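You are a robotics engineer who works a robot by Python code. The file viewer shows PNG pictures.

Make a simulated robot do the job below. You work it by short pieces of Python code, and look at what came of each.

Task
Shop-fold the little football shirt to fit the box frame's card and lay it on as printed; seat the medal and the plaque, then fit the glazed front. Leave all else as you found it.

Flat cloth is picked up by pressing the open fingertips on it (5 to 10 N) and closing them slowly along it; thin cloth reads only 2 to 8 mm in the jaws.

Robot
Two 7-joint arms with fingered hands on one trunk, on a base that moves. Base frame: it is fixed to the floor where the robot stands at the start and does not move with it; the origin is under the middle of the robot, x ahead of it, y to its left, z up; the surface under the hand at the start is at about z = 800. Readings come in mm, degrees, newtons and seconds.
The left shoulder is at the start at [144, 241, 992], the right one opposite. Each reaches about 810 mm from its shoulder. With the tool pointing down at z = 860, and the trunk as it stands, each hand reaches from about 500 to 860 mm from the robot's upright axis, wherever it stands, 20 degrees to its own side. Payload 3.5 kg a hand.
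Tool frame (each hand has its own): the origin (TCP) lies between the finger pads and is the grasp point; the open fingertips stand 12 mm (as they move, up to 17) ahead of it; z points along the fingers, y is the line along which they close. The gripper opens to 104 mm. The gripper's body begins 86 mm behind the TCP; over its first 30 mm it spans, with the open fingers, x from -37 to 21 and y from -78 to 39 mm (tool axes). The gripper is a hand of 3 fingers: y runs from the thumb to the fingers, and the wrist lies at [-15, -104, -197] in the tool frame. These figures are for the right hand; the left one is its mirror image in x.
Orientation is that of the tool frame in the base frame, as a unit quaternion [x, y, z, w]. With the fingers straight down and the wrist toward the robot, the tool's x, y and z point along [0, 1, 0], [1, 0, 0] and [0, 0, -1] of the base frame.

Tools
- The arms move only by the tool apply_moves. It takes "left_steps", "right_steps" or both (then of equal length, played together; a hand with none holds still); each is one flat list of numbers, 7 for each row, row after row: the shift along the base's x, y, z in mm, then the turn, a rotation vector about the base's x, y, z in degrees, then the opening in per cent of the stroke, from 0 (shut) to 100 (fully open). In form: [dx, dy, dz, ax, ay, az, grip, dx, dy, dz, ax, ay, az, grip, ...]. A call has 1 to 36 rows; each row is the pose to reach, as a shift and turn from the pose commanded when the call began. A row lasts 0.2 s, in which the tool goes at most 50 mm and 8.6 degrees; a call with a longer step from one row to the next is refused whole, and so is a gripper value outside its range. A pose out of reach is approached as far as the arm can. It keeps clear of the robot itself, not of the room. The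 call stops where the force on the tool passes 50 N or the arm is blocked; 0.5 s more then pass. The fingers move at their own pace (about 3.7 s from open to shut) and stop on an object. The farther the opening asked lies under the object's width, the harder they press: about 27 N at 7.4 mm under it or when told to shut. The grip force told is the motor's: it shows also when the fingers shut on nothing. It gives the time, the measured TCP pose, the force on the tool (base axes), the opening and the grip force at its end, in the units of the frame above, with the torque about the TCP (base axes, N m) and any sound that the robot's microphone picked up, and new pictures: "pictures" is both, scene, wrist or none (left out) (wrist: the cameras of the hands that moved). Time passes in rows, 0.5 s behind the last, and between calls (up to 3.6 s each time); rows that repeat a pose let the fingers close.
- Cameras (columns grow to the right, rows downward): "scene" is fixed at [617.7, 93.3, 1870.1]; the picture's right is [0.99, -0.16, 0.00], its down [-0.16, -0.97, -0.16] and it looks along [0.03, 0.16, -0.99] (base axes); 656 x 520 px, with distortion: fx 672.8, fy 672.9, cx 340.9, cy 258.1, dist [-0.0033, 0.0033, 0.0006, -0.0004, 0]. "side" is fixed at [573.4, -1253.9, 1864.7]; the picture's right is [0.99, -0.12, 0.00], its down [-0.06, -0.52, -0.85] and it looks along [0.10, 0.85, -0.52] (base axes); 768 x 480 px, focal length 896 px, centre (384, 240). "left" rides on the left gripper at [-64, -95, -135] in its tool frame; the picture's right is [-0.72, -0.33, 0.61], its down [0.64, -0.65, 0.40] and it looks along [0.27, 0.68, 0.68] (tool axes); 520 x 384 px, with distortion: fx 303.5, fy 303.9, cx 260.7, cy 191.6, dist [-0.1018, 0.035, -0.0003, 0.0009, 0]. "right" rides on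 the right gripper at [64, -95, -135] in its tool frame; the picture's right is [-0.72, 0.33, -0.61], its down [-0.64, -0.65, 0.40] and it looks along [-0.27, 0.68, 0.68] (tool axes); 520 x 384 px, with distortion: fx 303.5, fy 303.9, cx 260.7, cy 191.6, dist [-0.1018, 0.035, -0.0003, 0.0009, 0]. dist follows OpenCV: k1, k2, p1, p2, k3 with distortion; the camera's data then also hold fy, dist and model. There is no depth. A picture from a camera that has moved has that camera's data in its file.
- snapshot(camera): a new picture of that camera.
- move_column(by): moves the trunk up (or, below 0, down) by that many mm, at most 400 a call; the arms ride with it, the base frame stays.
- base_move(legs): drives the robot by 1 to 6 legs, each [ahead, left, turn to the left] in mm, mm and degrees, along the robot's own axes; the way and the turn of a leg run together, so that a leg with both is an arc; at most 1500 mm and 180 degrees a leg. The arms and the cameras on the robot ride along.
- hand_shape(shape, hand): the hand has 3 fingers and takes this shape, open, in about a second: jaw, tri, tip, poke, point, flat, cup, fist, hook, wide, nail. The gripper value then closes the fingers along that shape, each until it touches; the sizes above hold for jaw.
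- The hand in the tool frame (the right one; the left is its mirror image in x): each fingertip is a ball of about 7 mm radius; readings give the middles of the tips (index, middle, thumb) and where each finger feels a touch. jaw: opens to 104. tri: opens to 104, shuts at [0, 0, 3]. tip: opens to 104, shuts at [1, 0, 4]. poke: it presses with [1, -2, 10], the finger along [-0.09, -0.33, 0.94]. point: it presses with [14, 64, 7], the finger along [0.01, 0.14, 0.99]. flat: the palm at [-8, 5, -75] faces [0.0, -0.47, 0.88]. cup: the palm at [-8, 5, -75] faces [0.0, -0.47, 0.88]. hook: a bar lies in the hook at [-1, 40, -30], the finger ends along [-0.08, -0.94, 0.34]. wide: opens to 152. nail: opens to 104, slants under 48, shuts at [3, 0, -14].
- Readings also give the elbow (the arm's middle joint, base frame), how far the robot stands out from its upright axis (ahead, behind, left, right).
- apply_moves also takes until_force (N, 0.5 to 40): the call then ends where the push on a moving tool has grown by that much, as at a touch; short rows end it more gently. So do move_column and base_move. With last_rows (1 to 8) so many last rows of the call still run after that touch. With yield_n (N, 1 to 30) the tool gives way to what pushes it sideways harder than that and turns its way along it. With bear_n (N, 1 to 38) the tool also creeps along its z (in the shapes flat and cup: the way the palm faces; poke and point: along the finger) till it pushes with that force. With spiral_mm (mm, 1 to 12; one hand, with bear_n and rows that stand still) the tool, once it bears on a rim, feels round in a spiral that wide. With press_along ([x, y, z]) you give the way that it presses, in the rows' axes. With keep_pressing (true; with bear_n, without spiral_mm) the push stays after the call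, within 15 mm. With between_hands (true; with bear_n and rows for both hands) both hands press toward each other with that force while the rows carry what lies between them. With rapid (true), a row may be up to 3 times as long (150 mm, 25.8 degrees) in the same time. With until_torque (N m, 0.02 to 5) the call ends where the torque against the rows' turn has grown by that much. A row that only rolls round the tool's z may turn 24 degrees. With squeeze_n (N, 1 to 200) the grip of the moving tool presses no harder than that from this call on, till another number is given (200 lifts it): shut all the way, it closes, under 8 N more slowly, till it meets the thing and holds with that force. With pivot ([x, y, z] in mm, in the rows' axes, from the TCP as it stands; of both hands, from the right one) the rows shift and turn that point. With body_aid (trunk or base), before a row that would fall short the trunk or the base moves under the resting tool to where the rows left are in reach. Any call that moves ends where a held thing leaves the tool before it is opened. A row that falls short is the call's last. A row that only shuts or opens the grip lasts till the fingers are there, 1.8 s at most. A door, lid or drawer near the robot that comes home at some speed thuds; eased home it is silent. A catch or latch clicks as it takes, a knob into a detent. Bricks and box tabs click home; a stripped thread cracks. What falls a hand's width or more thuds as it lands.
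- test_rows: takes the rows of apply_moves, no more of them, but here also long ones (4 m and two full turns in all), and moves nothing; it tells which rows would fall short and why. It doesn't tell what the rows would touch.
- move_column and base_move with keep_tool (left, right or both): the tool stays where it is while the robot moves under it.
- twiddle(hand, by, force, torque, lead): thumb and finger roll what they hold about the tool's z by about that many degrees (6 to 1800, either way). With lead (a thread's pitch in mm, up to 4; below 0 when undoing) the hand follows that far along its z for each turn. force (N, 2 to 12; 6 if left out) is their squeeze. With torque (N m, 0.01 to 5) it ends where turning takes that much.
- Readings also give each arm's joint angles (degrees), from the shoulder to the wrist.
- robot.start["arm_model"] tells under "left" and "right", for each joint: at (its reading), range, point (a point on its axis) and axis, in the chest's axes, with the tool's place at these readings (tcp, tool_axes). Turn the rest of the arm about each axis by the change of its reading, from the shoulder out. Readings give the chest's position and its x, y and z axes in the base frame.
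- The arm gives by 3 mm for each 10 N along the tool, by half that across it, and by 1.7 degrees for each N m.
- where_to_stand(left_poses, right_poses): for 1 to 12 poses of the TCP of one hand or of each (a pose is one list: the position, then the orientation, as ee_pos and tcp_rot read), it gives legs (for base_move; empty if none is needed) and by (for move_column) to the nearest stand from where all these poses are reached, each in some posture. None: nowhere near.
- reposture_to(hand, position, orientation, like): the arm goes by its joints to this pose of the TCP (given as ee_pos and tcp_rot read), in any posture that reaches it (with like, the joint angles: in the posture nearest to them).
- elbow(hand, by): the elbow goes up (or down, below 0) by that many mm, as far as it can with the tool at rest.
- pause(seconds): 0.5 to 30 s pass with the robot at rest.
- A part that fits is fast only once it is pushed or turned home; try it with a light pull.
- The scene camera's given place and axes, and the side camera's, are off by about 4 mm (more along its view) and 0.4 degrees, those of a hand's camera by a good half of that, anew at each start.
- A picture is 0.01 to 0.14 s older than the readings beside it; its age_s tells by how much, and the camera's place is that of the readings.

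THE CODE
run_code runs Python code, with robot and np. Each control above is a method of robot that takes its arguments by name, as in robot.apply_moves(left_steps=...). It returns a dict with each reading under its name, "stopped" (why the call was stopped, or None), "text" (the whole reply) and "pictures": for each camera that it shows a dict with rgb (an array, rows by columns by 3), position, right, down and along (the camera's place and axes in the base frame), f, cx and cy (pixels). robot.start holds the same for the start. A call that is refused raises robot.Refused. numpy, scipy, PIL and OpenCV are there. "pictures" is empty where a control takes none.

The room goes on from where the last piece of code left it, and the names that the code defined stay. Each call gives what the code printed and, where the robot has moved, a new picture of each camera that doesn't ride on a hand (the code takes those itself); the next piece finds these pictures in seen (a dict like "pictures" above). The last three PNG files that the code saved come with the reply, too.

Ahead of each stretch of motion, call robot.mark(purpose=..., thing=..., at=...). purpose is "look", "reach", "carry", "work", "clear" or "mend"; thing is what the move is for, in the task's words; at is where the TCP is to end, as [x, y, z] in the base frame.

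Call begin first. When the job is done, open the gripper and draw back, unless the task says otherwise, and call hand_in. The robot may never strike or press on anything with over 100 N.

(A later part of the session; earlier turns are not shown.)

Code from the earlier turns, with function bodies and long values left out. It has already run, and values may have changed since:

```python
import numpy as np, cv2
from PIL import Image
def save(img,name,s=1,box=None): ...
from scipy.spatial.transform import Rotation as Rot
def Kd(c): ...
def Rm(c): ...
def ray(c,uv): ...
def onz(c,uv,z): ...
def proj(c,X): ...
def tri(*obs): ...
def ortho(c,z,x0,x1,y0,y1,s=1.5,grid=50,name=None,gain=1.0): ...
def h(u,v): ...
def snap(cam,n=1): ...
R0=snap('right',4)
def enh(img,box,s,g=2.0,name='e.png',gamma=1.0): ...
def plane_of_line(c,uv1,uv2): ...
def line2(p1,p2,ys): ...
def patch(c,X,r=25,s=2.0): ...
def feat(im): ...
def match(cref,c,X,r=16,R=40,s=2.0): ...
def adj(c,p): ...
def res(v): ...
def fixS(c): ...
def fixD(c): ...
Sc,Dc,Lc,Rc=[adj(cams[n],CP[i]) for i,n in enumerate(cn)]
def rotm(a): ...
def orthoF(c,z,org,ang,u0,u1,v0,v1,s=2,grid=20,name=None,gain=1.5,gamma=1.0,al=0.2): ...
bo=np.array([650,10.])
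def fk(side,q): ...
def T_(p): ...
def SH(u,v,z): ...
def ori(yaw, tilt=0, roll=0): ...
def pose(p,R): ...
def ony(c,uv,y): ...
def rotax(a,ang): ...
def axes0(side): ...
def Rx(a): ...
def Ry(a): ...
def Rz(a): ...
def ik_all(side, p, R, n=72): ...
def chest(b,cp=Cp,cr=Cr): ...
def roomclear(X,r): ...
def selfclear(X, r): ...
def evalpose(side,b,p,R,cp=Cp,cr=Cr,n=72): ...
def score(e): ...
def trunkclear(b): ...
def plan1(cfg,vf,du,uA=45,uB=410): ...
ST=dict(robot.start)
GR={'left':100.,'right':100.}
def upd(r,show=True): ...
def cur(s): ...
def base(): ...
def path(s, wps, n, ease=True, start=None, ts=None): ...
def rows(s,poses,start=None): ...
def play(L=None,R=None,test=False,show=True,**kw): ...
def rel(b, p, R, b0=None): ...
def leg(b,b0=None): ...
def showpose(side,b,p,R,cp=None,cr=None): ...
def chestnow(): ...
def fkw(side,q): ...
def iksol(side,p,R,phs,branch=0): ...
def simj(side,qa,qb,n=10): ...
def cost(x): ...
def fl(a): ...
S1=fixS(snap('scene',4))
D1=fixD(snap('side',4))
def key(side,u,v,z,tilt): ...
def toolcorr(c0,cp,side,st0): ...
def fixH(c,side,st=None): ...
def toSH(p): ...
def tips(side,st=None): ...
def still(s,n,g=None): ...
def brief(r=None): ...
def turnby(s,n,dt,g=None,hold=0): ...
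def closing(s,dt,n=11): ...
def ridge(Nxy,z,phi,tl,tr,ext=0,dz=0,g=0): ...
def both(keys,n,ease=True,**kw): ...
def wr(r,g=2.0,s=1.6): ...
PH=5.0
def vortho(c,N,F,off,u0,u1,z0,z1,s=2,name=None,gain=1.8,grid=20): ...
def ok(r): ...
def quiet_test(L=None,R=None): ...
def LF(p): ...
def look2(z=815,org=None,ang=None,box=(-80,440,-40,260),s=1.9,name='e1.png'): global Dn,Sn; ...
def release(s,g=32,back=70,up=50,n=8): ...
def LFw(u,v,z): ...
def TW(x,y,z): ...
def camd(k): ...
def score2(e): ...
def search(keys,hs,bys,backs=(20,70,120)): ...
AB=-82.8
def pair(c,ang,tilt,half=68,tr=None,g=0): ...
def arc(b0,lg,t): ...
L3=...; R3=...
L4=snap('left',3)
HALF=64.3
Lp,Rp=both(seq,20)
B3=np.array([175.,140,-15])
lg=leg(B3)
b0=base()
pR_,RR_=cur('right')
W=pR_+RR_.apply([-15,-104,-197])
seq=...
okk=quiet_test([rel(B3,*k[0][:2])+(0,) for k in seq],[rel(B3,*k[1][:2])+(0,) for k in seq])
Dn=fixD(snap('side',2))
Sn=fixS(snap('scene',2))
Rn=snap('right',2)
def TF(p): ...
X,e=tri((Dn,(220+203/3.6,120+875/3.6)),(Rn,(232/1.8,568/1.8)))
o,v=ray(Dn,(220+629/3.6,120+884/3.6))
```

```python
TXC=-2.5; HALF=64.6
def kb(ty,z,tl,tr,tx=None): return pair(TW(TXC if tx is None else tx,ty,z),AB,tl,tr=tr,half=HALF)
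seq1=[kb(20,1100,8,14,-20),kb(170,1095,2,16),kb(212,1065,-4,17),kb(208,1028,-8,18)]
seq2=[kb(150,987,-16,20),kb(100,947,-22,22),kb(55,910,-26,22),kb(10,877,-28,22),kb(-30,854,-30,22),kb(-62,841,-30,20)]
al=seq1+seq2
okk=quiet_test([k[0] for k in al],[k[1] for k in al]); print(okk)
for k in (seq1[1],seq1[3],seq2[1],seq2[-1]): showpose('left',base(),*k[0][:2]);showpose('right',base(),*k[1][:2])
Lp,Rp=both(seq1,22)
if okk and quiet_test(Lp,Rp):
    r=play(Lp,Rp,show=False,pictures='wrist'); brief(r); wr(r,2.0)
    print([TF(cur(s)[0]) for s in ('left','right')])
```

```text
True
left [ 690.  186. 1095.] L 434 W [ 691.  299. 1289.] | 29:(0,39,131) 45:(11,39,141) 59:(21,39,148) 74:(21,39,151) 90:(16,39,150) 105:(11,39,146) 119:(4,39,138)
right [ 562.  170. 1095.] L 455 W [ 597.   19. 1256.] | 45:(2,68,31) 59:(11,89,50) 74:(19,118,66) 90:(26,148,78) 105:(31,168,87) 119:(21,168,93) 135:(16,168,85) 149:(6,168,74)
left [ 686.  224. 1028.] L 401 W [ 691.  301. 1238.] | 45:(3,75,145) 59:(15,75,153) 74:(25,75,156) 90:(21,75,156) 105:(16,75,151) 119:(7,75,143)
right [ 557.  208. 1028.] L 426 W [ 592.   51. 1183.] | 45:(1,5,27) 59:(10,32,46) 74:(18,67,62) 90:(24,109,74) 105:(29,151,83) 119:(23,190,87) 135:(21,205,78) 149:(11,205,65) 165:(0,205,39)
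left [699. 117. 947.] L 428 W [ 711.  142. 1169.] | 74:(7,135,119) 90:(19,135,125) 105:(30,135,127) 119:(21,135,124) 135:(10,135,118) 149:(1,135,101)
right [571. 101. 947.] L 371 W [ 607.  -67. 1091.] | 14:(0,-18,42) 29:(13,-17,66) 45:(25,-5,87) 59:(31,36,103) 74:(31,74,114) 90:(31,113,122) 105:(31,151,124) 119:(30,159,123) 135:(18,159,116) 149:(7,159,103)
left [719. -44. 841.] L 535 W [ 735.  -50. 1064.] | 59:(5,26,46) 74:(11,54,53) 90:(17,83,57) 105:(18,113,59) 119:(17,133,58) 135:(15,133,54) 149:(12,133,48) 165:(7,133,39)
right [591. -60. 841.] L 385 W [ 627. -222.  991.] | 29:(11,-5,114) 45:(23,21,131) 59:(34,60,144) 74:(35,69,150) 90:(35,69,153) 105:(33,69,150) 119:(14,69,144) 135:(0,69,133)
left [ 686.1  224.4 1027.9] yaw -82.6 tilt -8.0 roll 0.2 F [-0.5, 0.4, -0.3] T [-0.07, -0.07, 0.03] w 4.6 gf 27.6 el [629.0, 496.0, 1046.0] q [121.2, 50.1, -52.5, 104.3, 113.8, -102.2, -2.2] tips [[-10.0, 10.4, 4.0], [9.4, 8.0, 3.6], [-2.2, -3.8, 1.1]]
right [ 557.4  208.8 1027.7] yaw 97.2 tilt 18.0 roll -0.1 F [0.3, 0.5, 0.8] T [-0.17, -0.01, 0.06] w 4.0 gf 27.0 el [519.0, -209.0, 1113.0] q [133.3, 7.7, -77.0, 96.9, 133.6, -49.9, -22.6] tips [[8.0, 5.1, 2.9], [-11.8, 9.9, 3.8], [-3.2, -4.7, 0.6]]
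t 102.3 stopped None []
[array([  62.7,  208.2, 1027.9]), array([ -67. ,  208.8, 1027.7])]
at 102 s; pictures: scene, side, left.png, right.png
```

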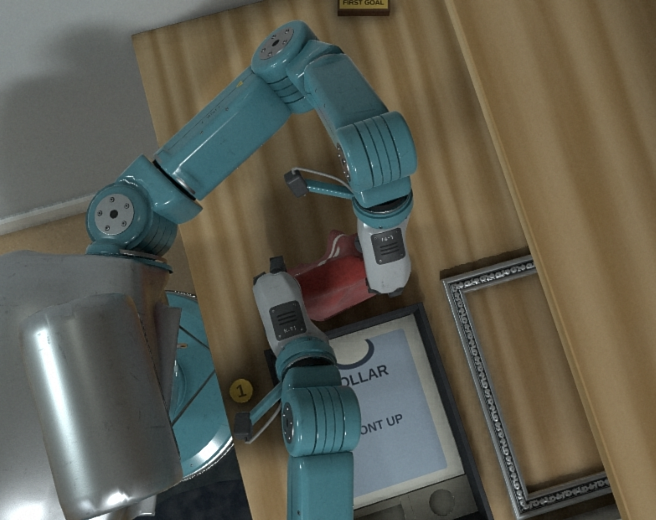

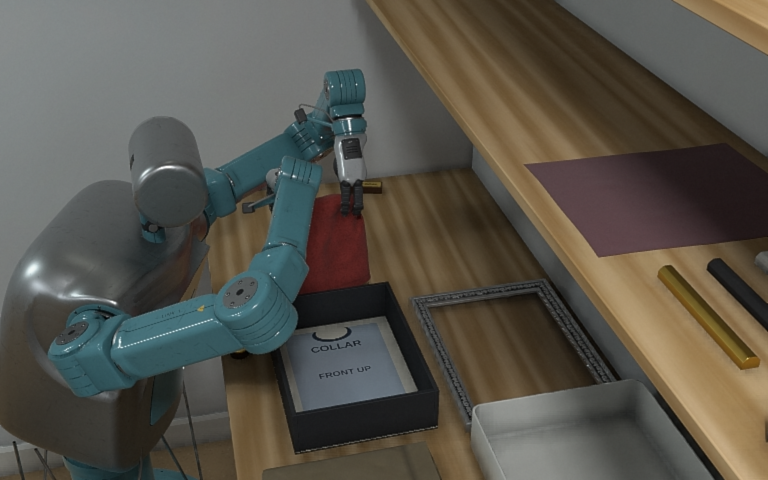

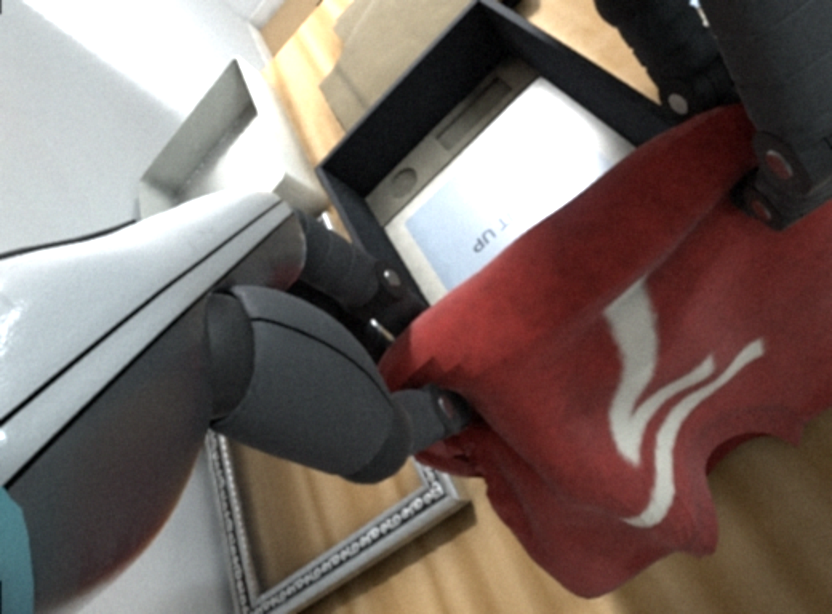

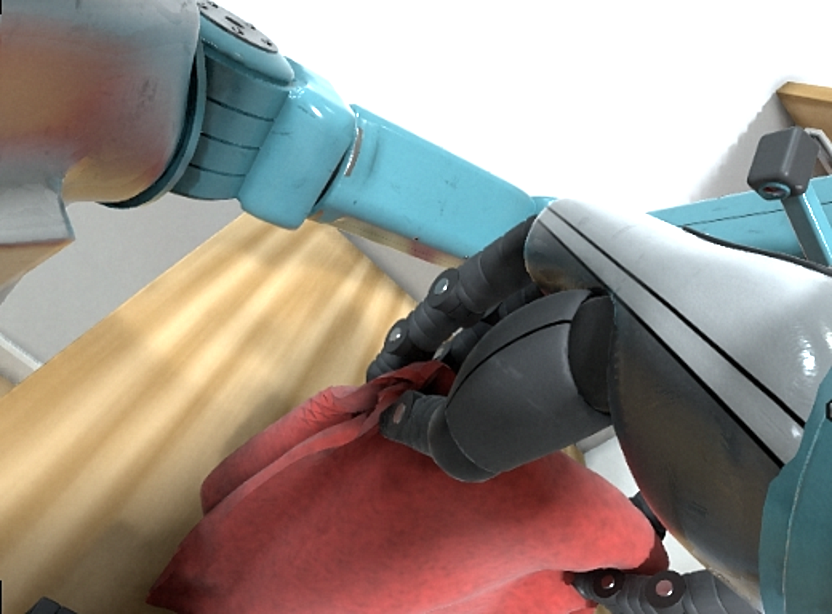

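```python
Lp,Rp=both(seq2[:4],18)
def lookbox(z=830,name='e1.png'):
    global Dn,Sn
    Dn=fixD(snap('side',2));Sn=fixS(snap('scene',3))
    orthoF(Sn,z,bo,7.2,-160,160,-200,220,2.4,gain=2.0,name=name)
if quiet_test(Lp,Rp):
    r=play(Lp,Rp,show=False,pictures='wrist'); brief(r); wr(r,2.0)
    print([TF(cur(s)[0]) for s in ('left','right')]); lookbox(875)
```

```text
left [710.2  27.8 876.6] yaw -83.0 tilt -28.1 roll -0.2 F [0.1, 0.5, 0.4] T [-0.07, -0.01, 0.0] w 4.3 gf 27.3 el [674.0, 294.0, 1025.0] q [115.3, 11.3, -76.1, 80.6, 92.4, -96.5, 2.0] tips [[-10.0, 10.4, 4.0], [9.4, 8.0, 3.6], [-2.2, -3.8, 1.1]]
right [582.5  10.8 877.5] yaw 97.1 tilt 21.9 roll -0.1 F [0.2, 0.7, 0.8] T [-0.15, -0.01, 0.05] w 4.0 gf 27.7 el [438.0, -366.0, 977.0] q [105.6, 43.0, -78.3, 113.3, 133.1, -56.7, -52.0] tips [[8.0, 5.1, 2.9], [-11.8, 9.9, 3.8], [-3.2, -4.7, 0.6]]
t 107.4 stopped None []
[array([ 62. ,  10.1, 876.6]), array([-66.9,   9.3, 877.5])]
at 108 s; pictures: scene, side, left.png, right.png, e1.png
```

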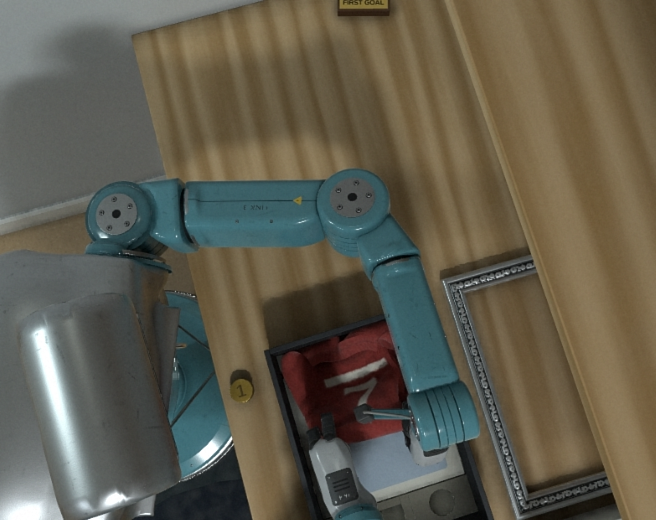

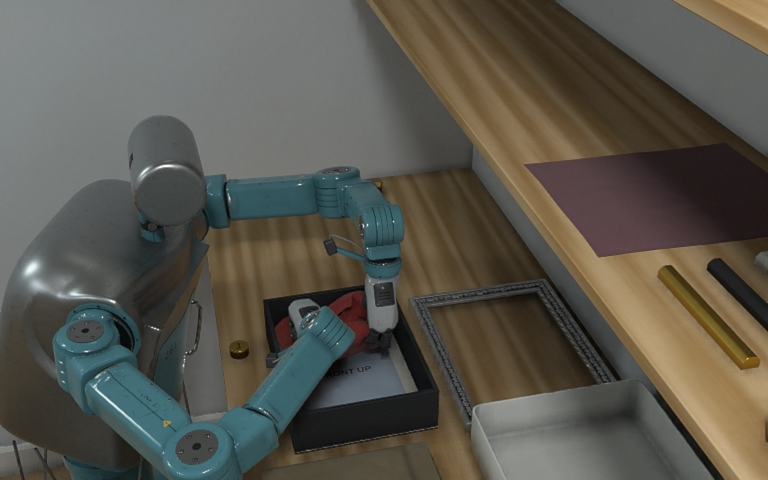

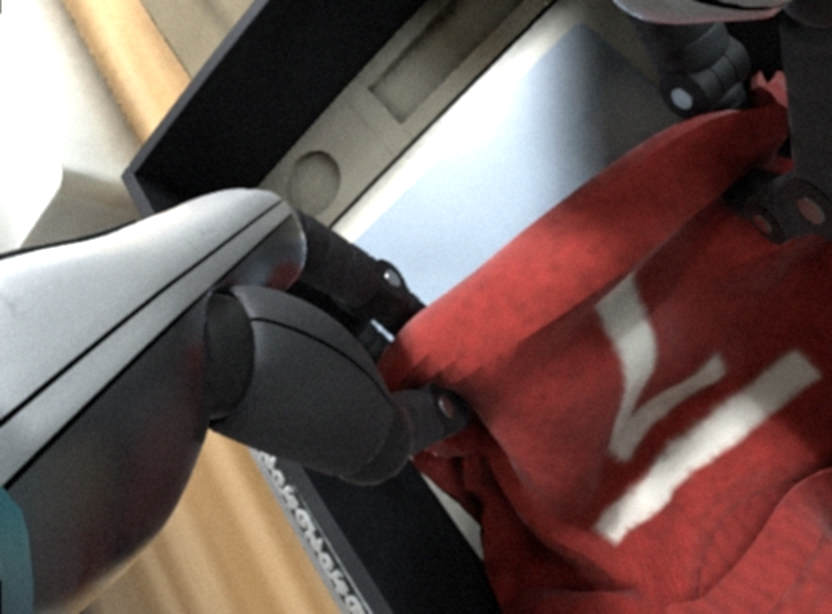

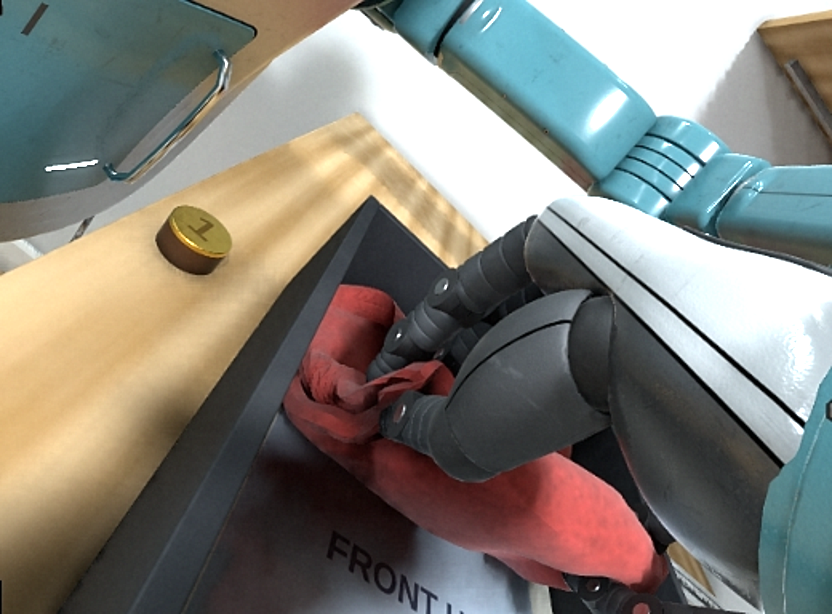

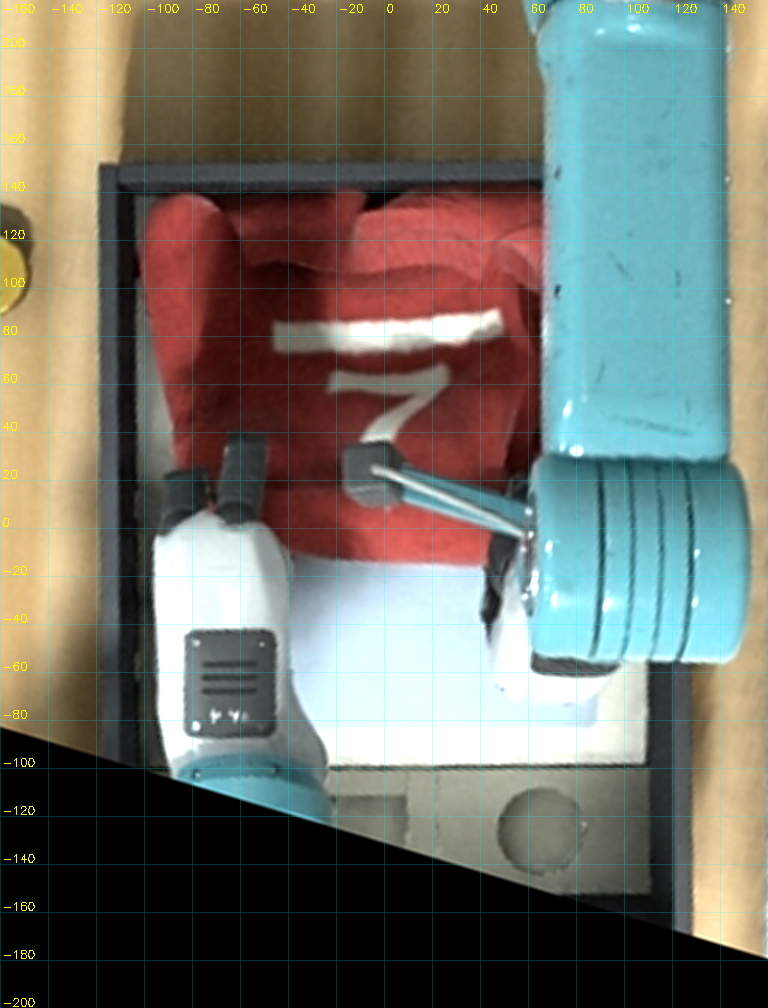

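```python
Lp,Rp=both([kb(-30,858,-30,22,-1),kb(-60,845,-30,20,0)],10)
if quiet_test(Lp,Rp):
    r=play(Lp,Rp,show=False,pictures='wrist'); brief(r); wr(r,2.0)
    print([TF(cur(s)[0]) for s in ('left','right')]); lookbox(835)
```

```text
left [721.6 -41.8 845.7] yaw -82.7 tilt -30.0 roll 0.0 F [0.1, 0.8, 0.0] T [-0.08, 0.03, 0.0] w 4.3 gf 27.3 el [650.0, 215.0, 1030.0] q [117.6, -4.0, -85.0, 58.3, 94.2, -90.5, -5.1] tips [[-10.0, 10.4, 4.0], [9.4, 8.0, 3.6], [-2.2, -3.8, 1.1]]
right [592.8 -57.6 845. ] yaw 97.2 tilt 20.1 roll 0.0 F [-0.7, 1.4, 0.8] T [-0.2, -0.1, -0.05] w 4.0 gf 27.1 el [406.0, -387.0, 965.0] q [102.0, 50.2, -78.5, 108.5, 135.4, -64.9, -63.2] tips [[8.0, 5.1, 2.9], [-11.8, 9.9, 3.8], [-3.2, -4.7, 0.6]]
t 110.5 stopped None []
[array([ 64.5, -60.4, 845.7]), array([-65.2, -59.9, 845. ])]
at 111 s; pictures: scene, side, left.png, right.png, e1.png
```

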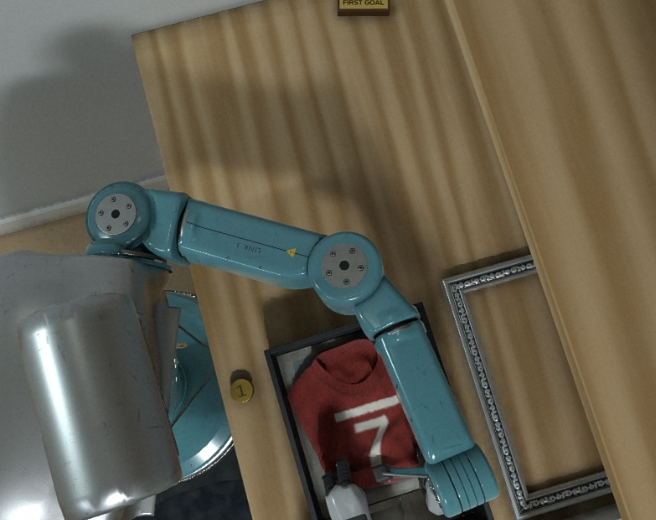

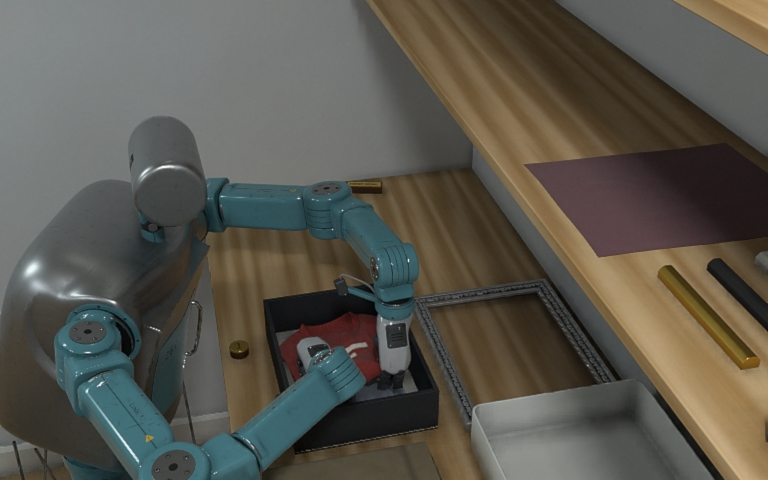

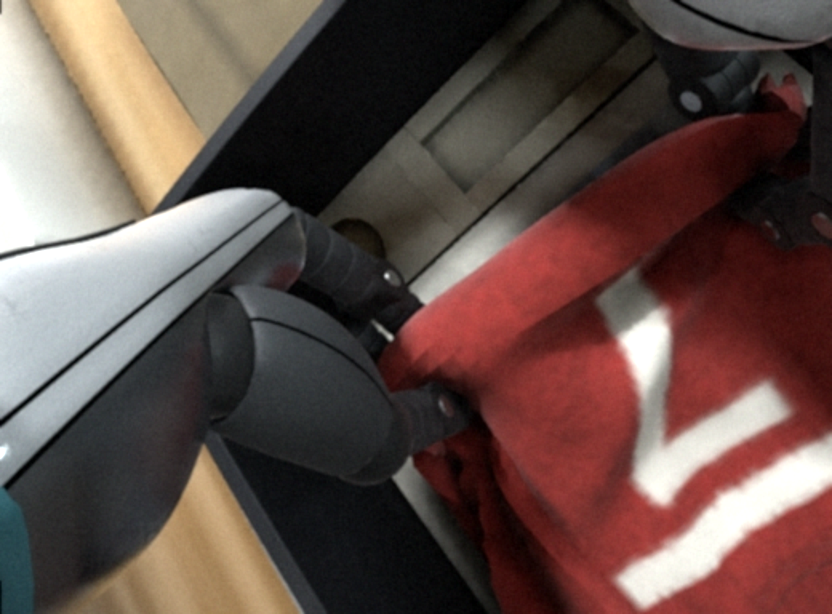

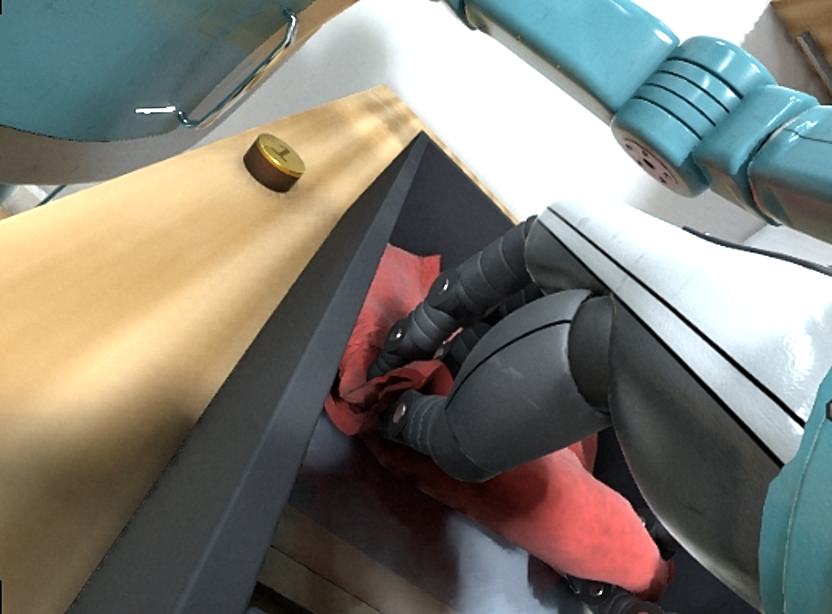

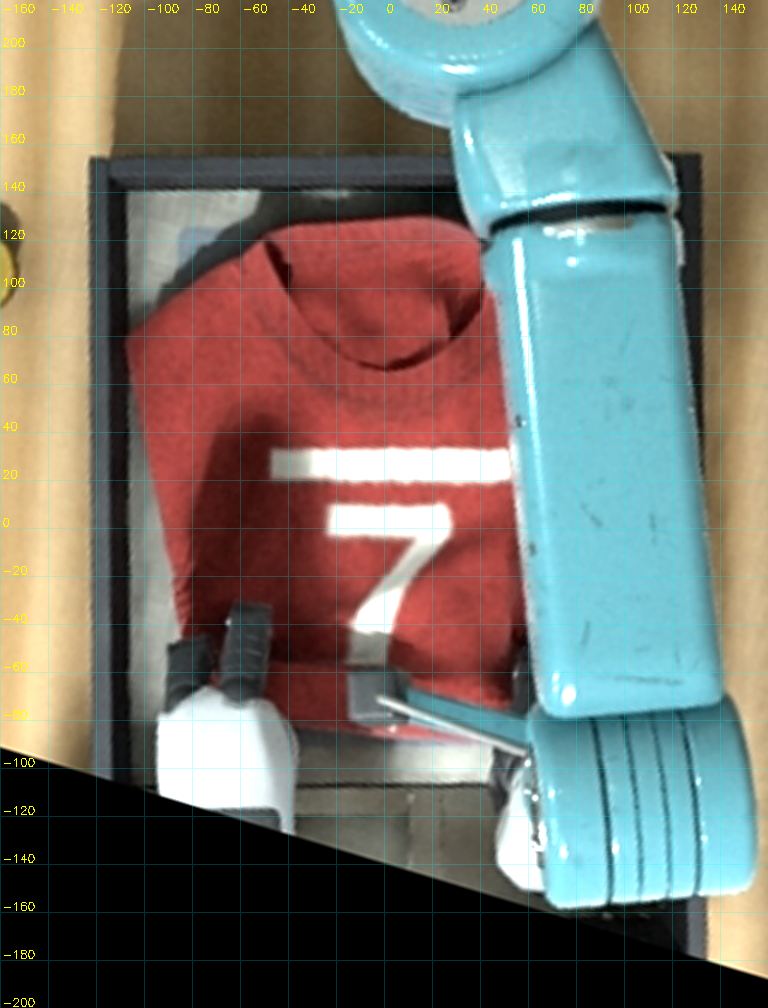

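```python
Lp,Rp=both([kb(-63,836,-32,22,1)],3)
if quiet_test(Lp,Rp):
    r=play(Lp,Rp,show=False); brief(r)
    def release2(s,g=30,back=75,up=40,n=8):
        p,R=cur(s); z=R.as_matrix()[:,2]; GR[s]=g
        yaw=np.degrees(np.arctan2(R.as_matrix()[1,1],R.as_matrix()[0,1]))
        return [(p,R,g)]+path(s,[(p-z*back,R,g),(p-z*back+[0,0,up],ori(yaw,-15 if s=='left' else 12),g+12)],n)
    robot.mark(purpose='clear',thing='football shirt',at=fl(TW(-64,-90,945)))
    Lp,Rp=release2('left'),release2('right')
    if quiet_test(Lp,Rp):
        r=play(Lp,Rp,show=False,pictures='wrist'); brief(r); wr(r,2.0); lookbox(830)
```

```text
left [722.3 -44.2 836.2] yaw -82.8 tilt -31.8 roll -0.1 F [0.3, 0.6, 1.0] T [-0.08, 0.02, 0.01] w 4.3 gf 26.9 el [645.0, 204.0, 1026.0] q [116.9, -6.4, -85.8, 54.6, 93.8, -91.4, -6.6] tips [[-10.0, 10.4, 4.0], [9.4, 8.0, 3.6], [-2.2, -3.8, 1.1]]
right [594.8 -60.4 836.3] yaw 97.2 tilt 21.8 roll 0.1 F [-0.6, 0.7, 0.7] T [-0.12, -0.07, -0.02] w 4.0 gf 27.0 el [403.0, -388.0, 957.0] q [99.8, 50.5, -78.0, 107.2, 136.3, -65.0, -66.0] tips [[8.0, 5.1, 2.9], [-11.8, 9.9, 3.8], [-3.2, -4.7, 0.6]]
t 111.7 stopped None []
left [727.6 -83.1 940.3] yaw -83.0 tilt -15.2 roll 0.2 F [0.0, 0.3, 0.0] T [-0.04, 0.0, -0.02] w 42.9 gf 0.1 el [639.0, 219.0, 1083.0] q [127.7, -4.0, -83.2, 53.6, 103.9, -82.9, -8.0] tips [[-5.9, 28.3, 4.9], [11.8, 29.3, 4.0], [0.4, -28.5, 3.1]]
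right [598.7 -87.7 945.7] yaw 97.1 tilt 12.3 roll 0.0 F [0.2, 0.2, -0.7] T [0.06, 0.02, 0.02] w 42.9 gf 0.0 el [416.0, -380.0, 1023.0] q [116.7, 47.8, -74.6, 101.7, 138.4, -78.8, -53.1] tips [[5.3, 28.9, 4.2], [-10.5, 28.1, 4.0], [-0.2, -29.7, 2.0]]
t 114.8 stopped None []
at 115 s; pictures: scene, side, left.png, right.png, e1.png
```

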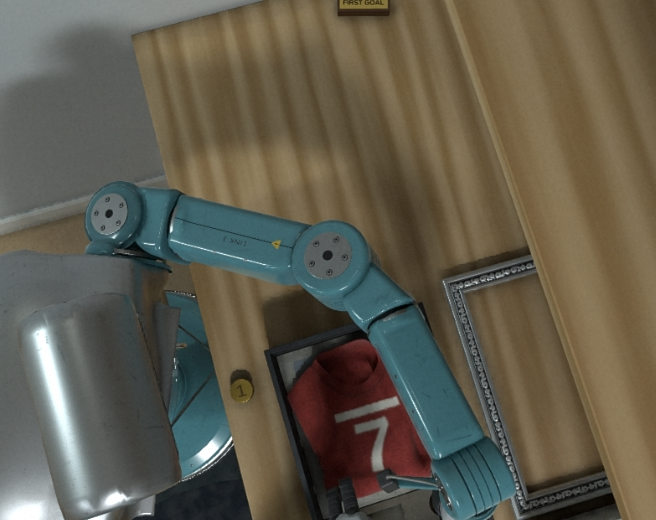

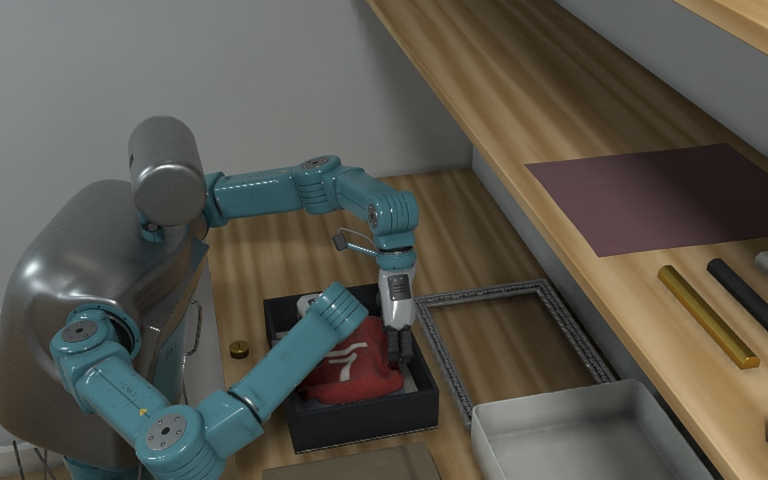

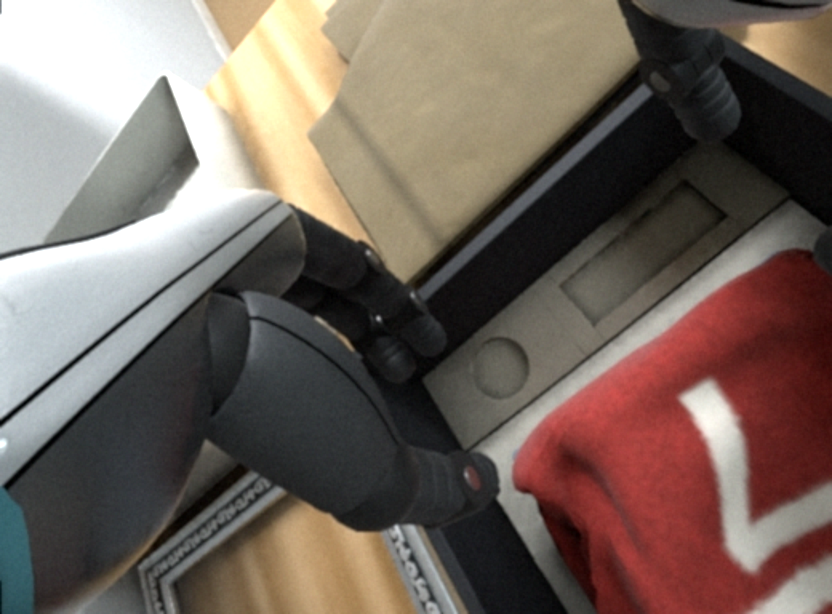

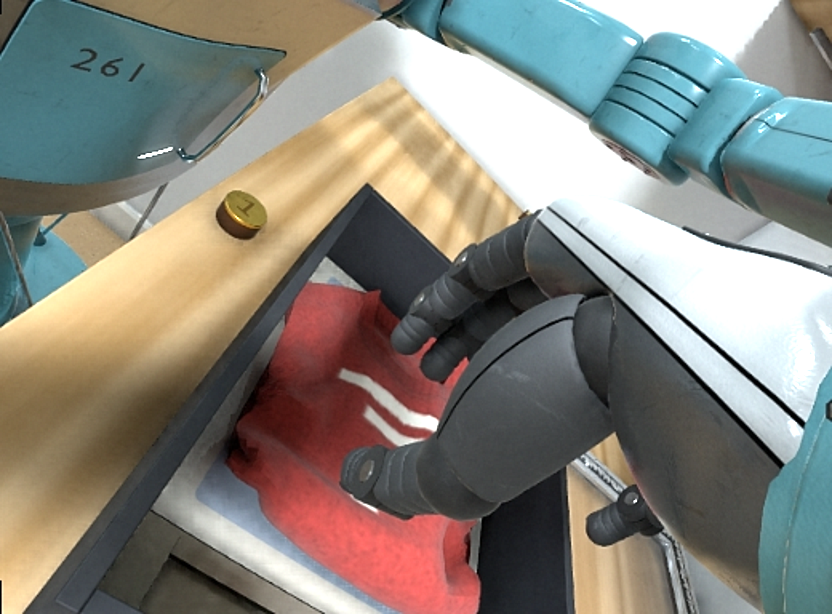

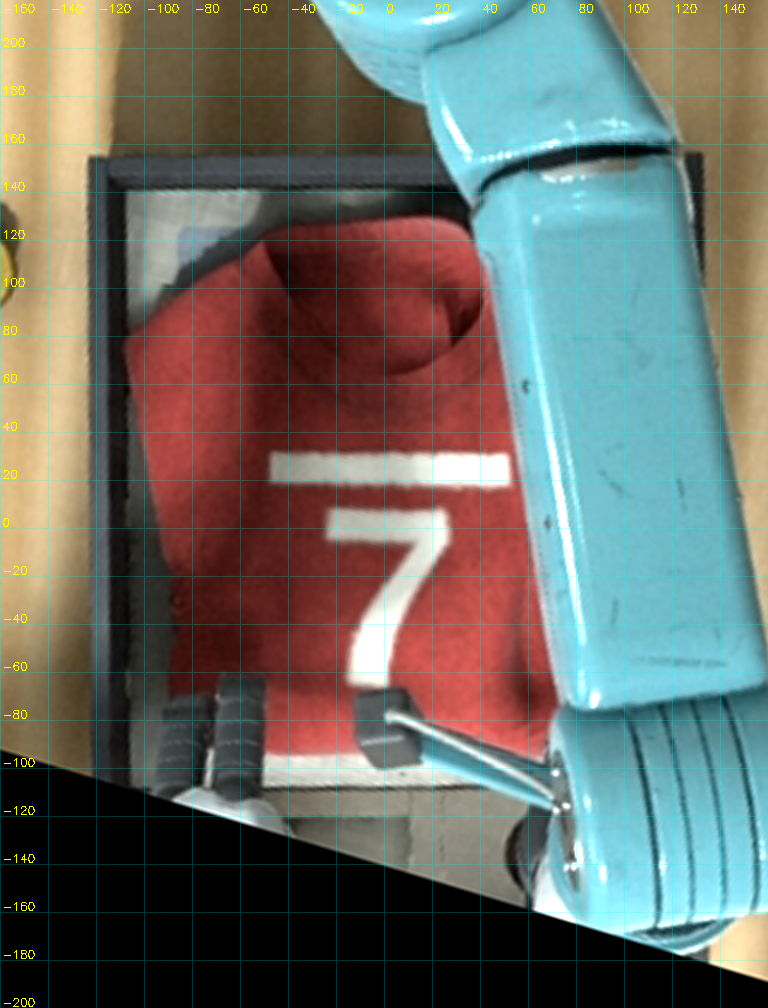

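```python
L5=snap('left',5);R5=snap('right',5);ST5=dict(ST)
def tile(ims,cols):
    while len(ims)%cols: ims.append(np.zeros_like(ims[0]))
    return np.vstack([np.hstack(ims[i:i+cols]) for i in range(0,len(ims),cols)])
ims=[orthoF(c,809,bo,7.2,-120,130,-185,-85,4,grid=10,gain=g,al=0.13) for c,g in ((S1,2.4),(L3,2.4),(L5,2.6))]
Image.fromarray(tile(ims,1)).save('e1.png')
enh(L5['rgb'],(250,70,520,310),4.5,2.6,'e2.png')
enh(R0['rgb'],(0,240,80,310),10,1.8,'e3.png')
```

```text
at 115 s; pictures: e1.png, e2.png, e3.png
```

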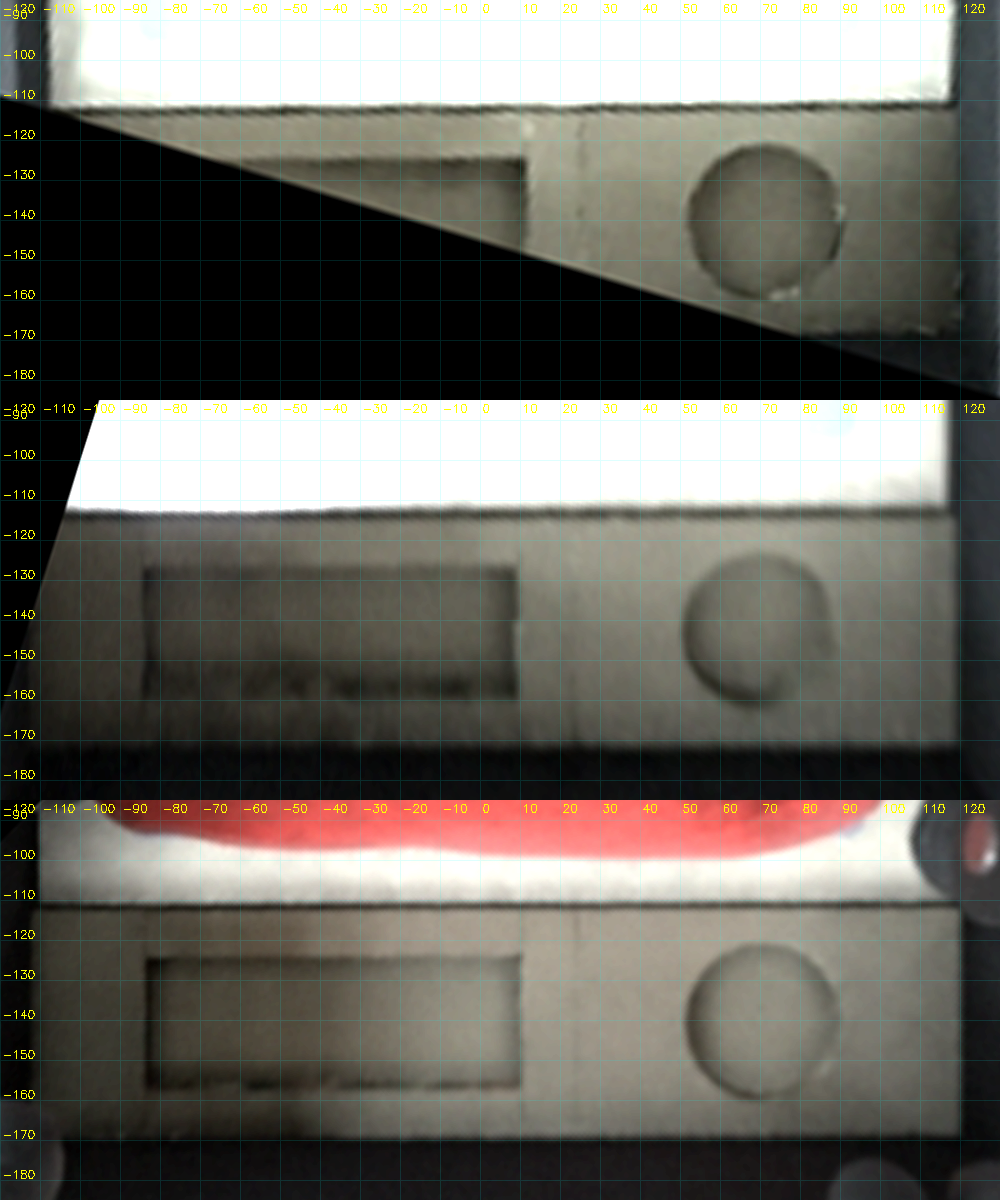

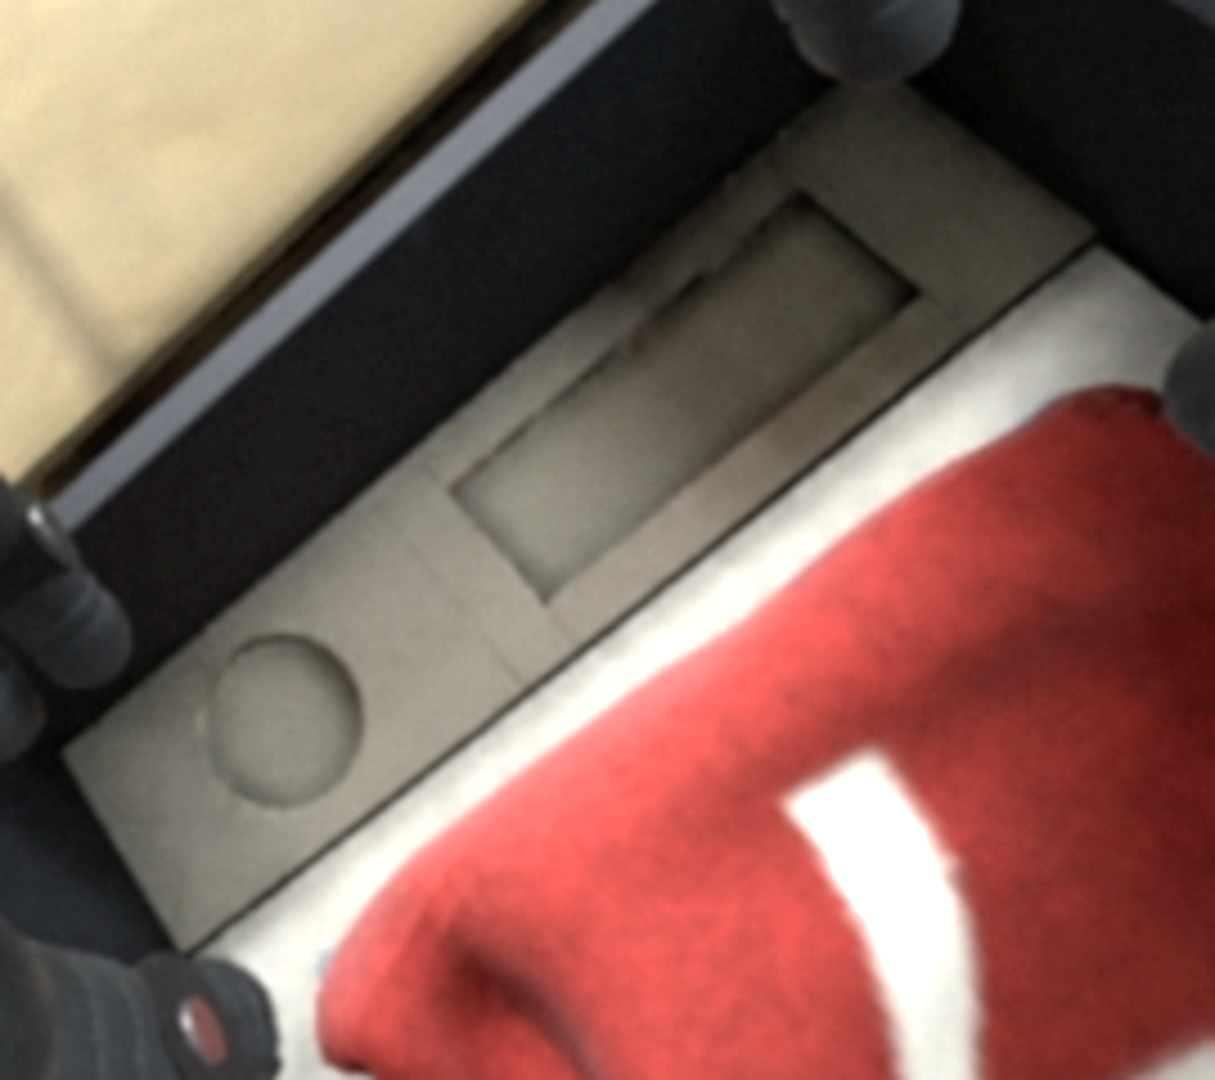

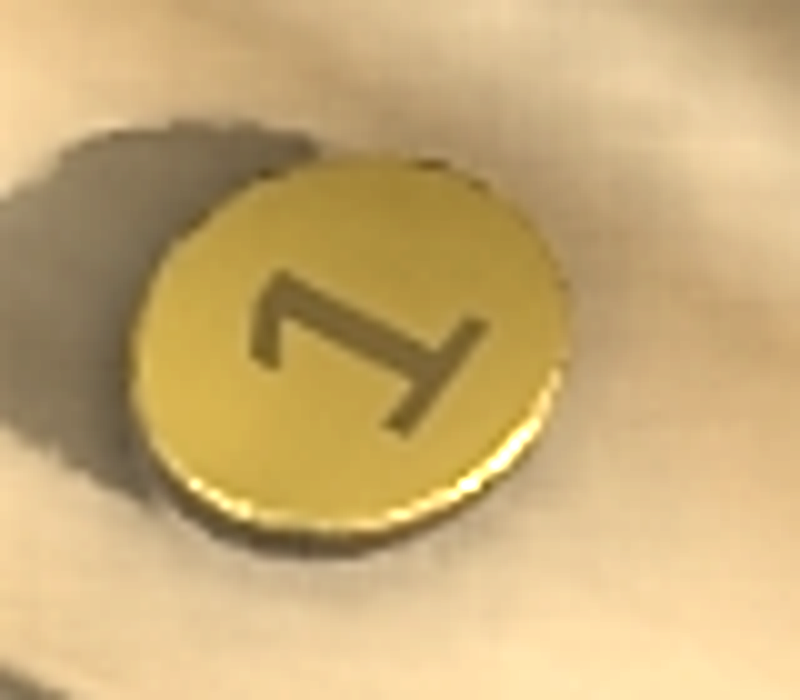

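```python
def overlay(c,segs,ctr,r=40,s=8,g=2.0,col=(0,255,255)):
    u,v=proj(c,ctr)[0]; x0,y0=int(u-r),int(v-r)
    im=Image.fromarray(np.clip(c['rgb']*g,0,255).astype(np.uint8)).crop((x0,y0,x0+2*r,y0+2*r)).resize((int(2*r*s),int(2*r*s)),Image.BICUBIC); im=np.array(im)
    for sg in segs:
        uv=(proj(c,sg)-[x0,y0]+0.5)*s-0.5
        cv2.polylines(im,[np.round(uv*16).astype(np.int32)],False,col,1,cv2.LINE_AA,4)
    return im
def circ(c,r,z,n=48): t=np.linspace(0,2*np.pi,n); return np.c_[c[0]+r*np.cos(t),c[1]+r*np.sin(t),np.full(n,z)]
def boxl(c,ang,lx,ly,z0,z1):
    q=np.array([[-1,-1],[1,-1],[1,1],[-1,1],[-1,-1]])*[lx/2,ly/2]@rotm(ang).T+c[:2]
    return [np.c_[q,np.full(5,z0)],np.c_[q,np.full(5,z1)]]+[np.array([[*p,z0],[*p,z1]]) for p in q[:4]]
M=np.array([464.6,94]); 
sg=[circ(M,17.5,800),circ(M,17.5,817)]
ims=[overlay(c,sg,[*M,810],r,400/2/r,1.6) for c,r in ((R0,32),(R3,25),(R5,25),(S1,20),(D1,20))]
Image.fromarray(tile(ims,3)).save('e1.png')
a=orthoF(Sc,818,[760,700],0,-70,70,-45,55,5,grid=10,gain=2.2);b=orthoF(Dc,818,[760,700],0,-70,70,-45,55,5,grid=10,gain=2.2);c_=orthoF(L4,818,[760,700],0,-70,70,-45,55,5,grid=10,gain=2.4)
Image.fromarray(tile([a,b,c_],2)).save('e2.png')
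enh(Dc['rgb'],(335,170,395,205),16,2.2,'e3.png')
```

```text
at 115 s; pictures: e1.png, e2.png, e3.png
```

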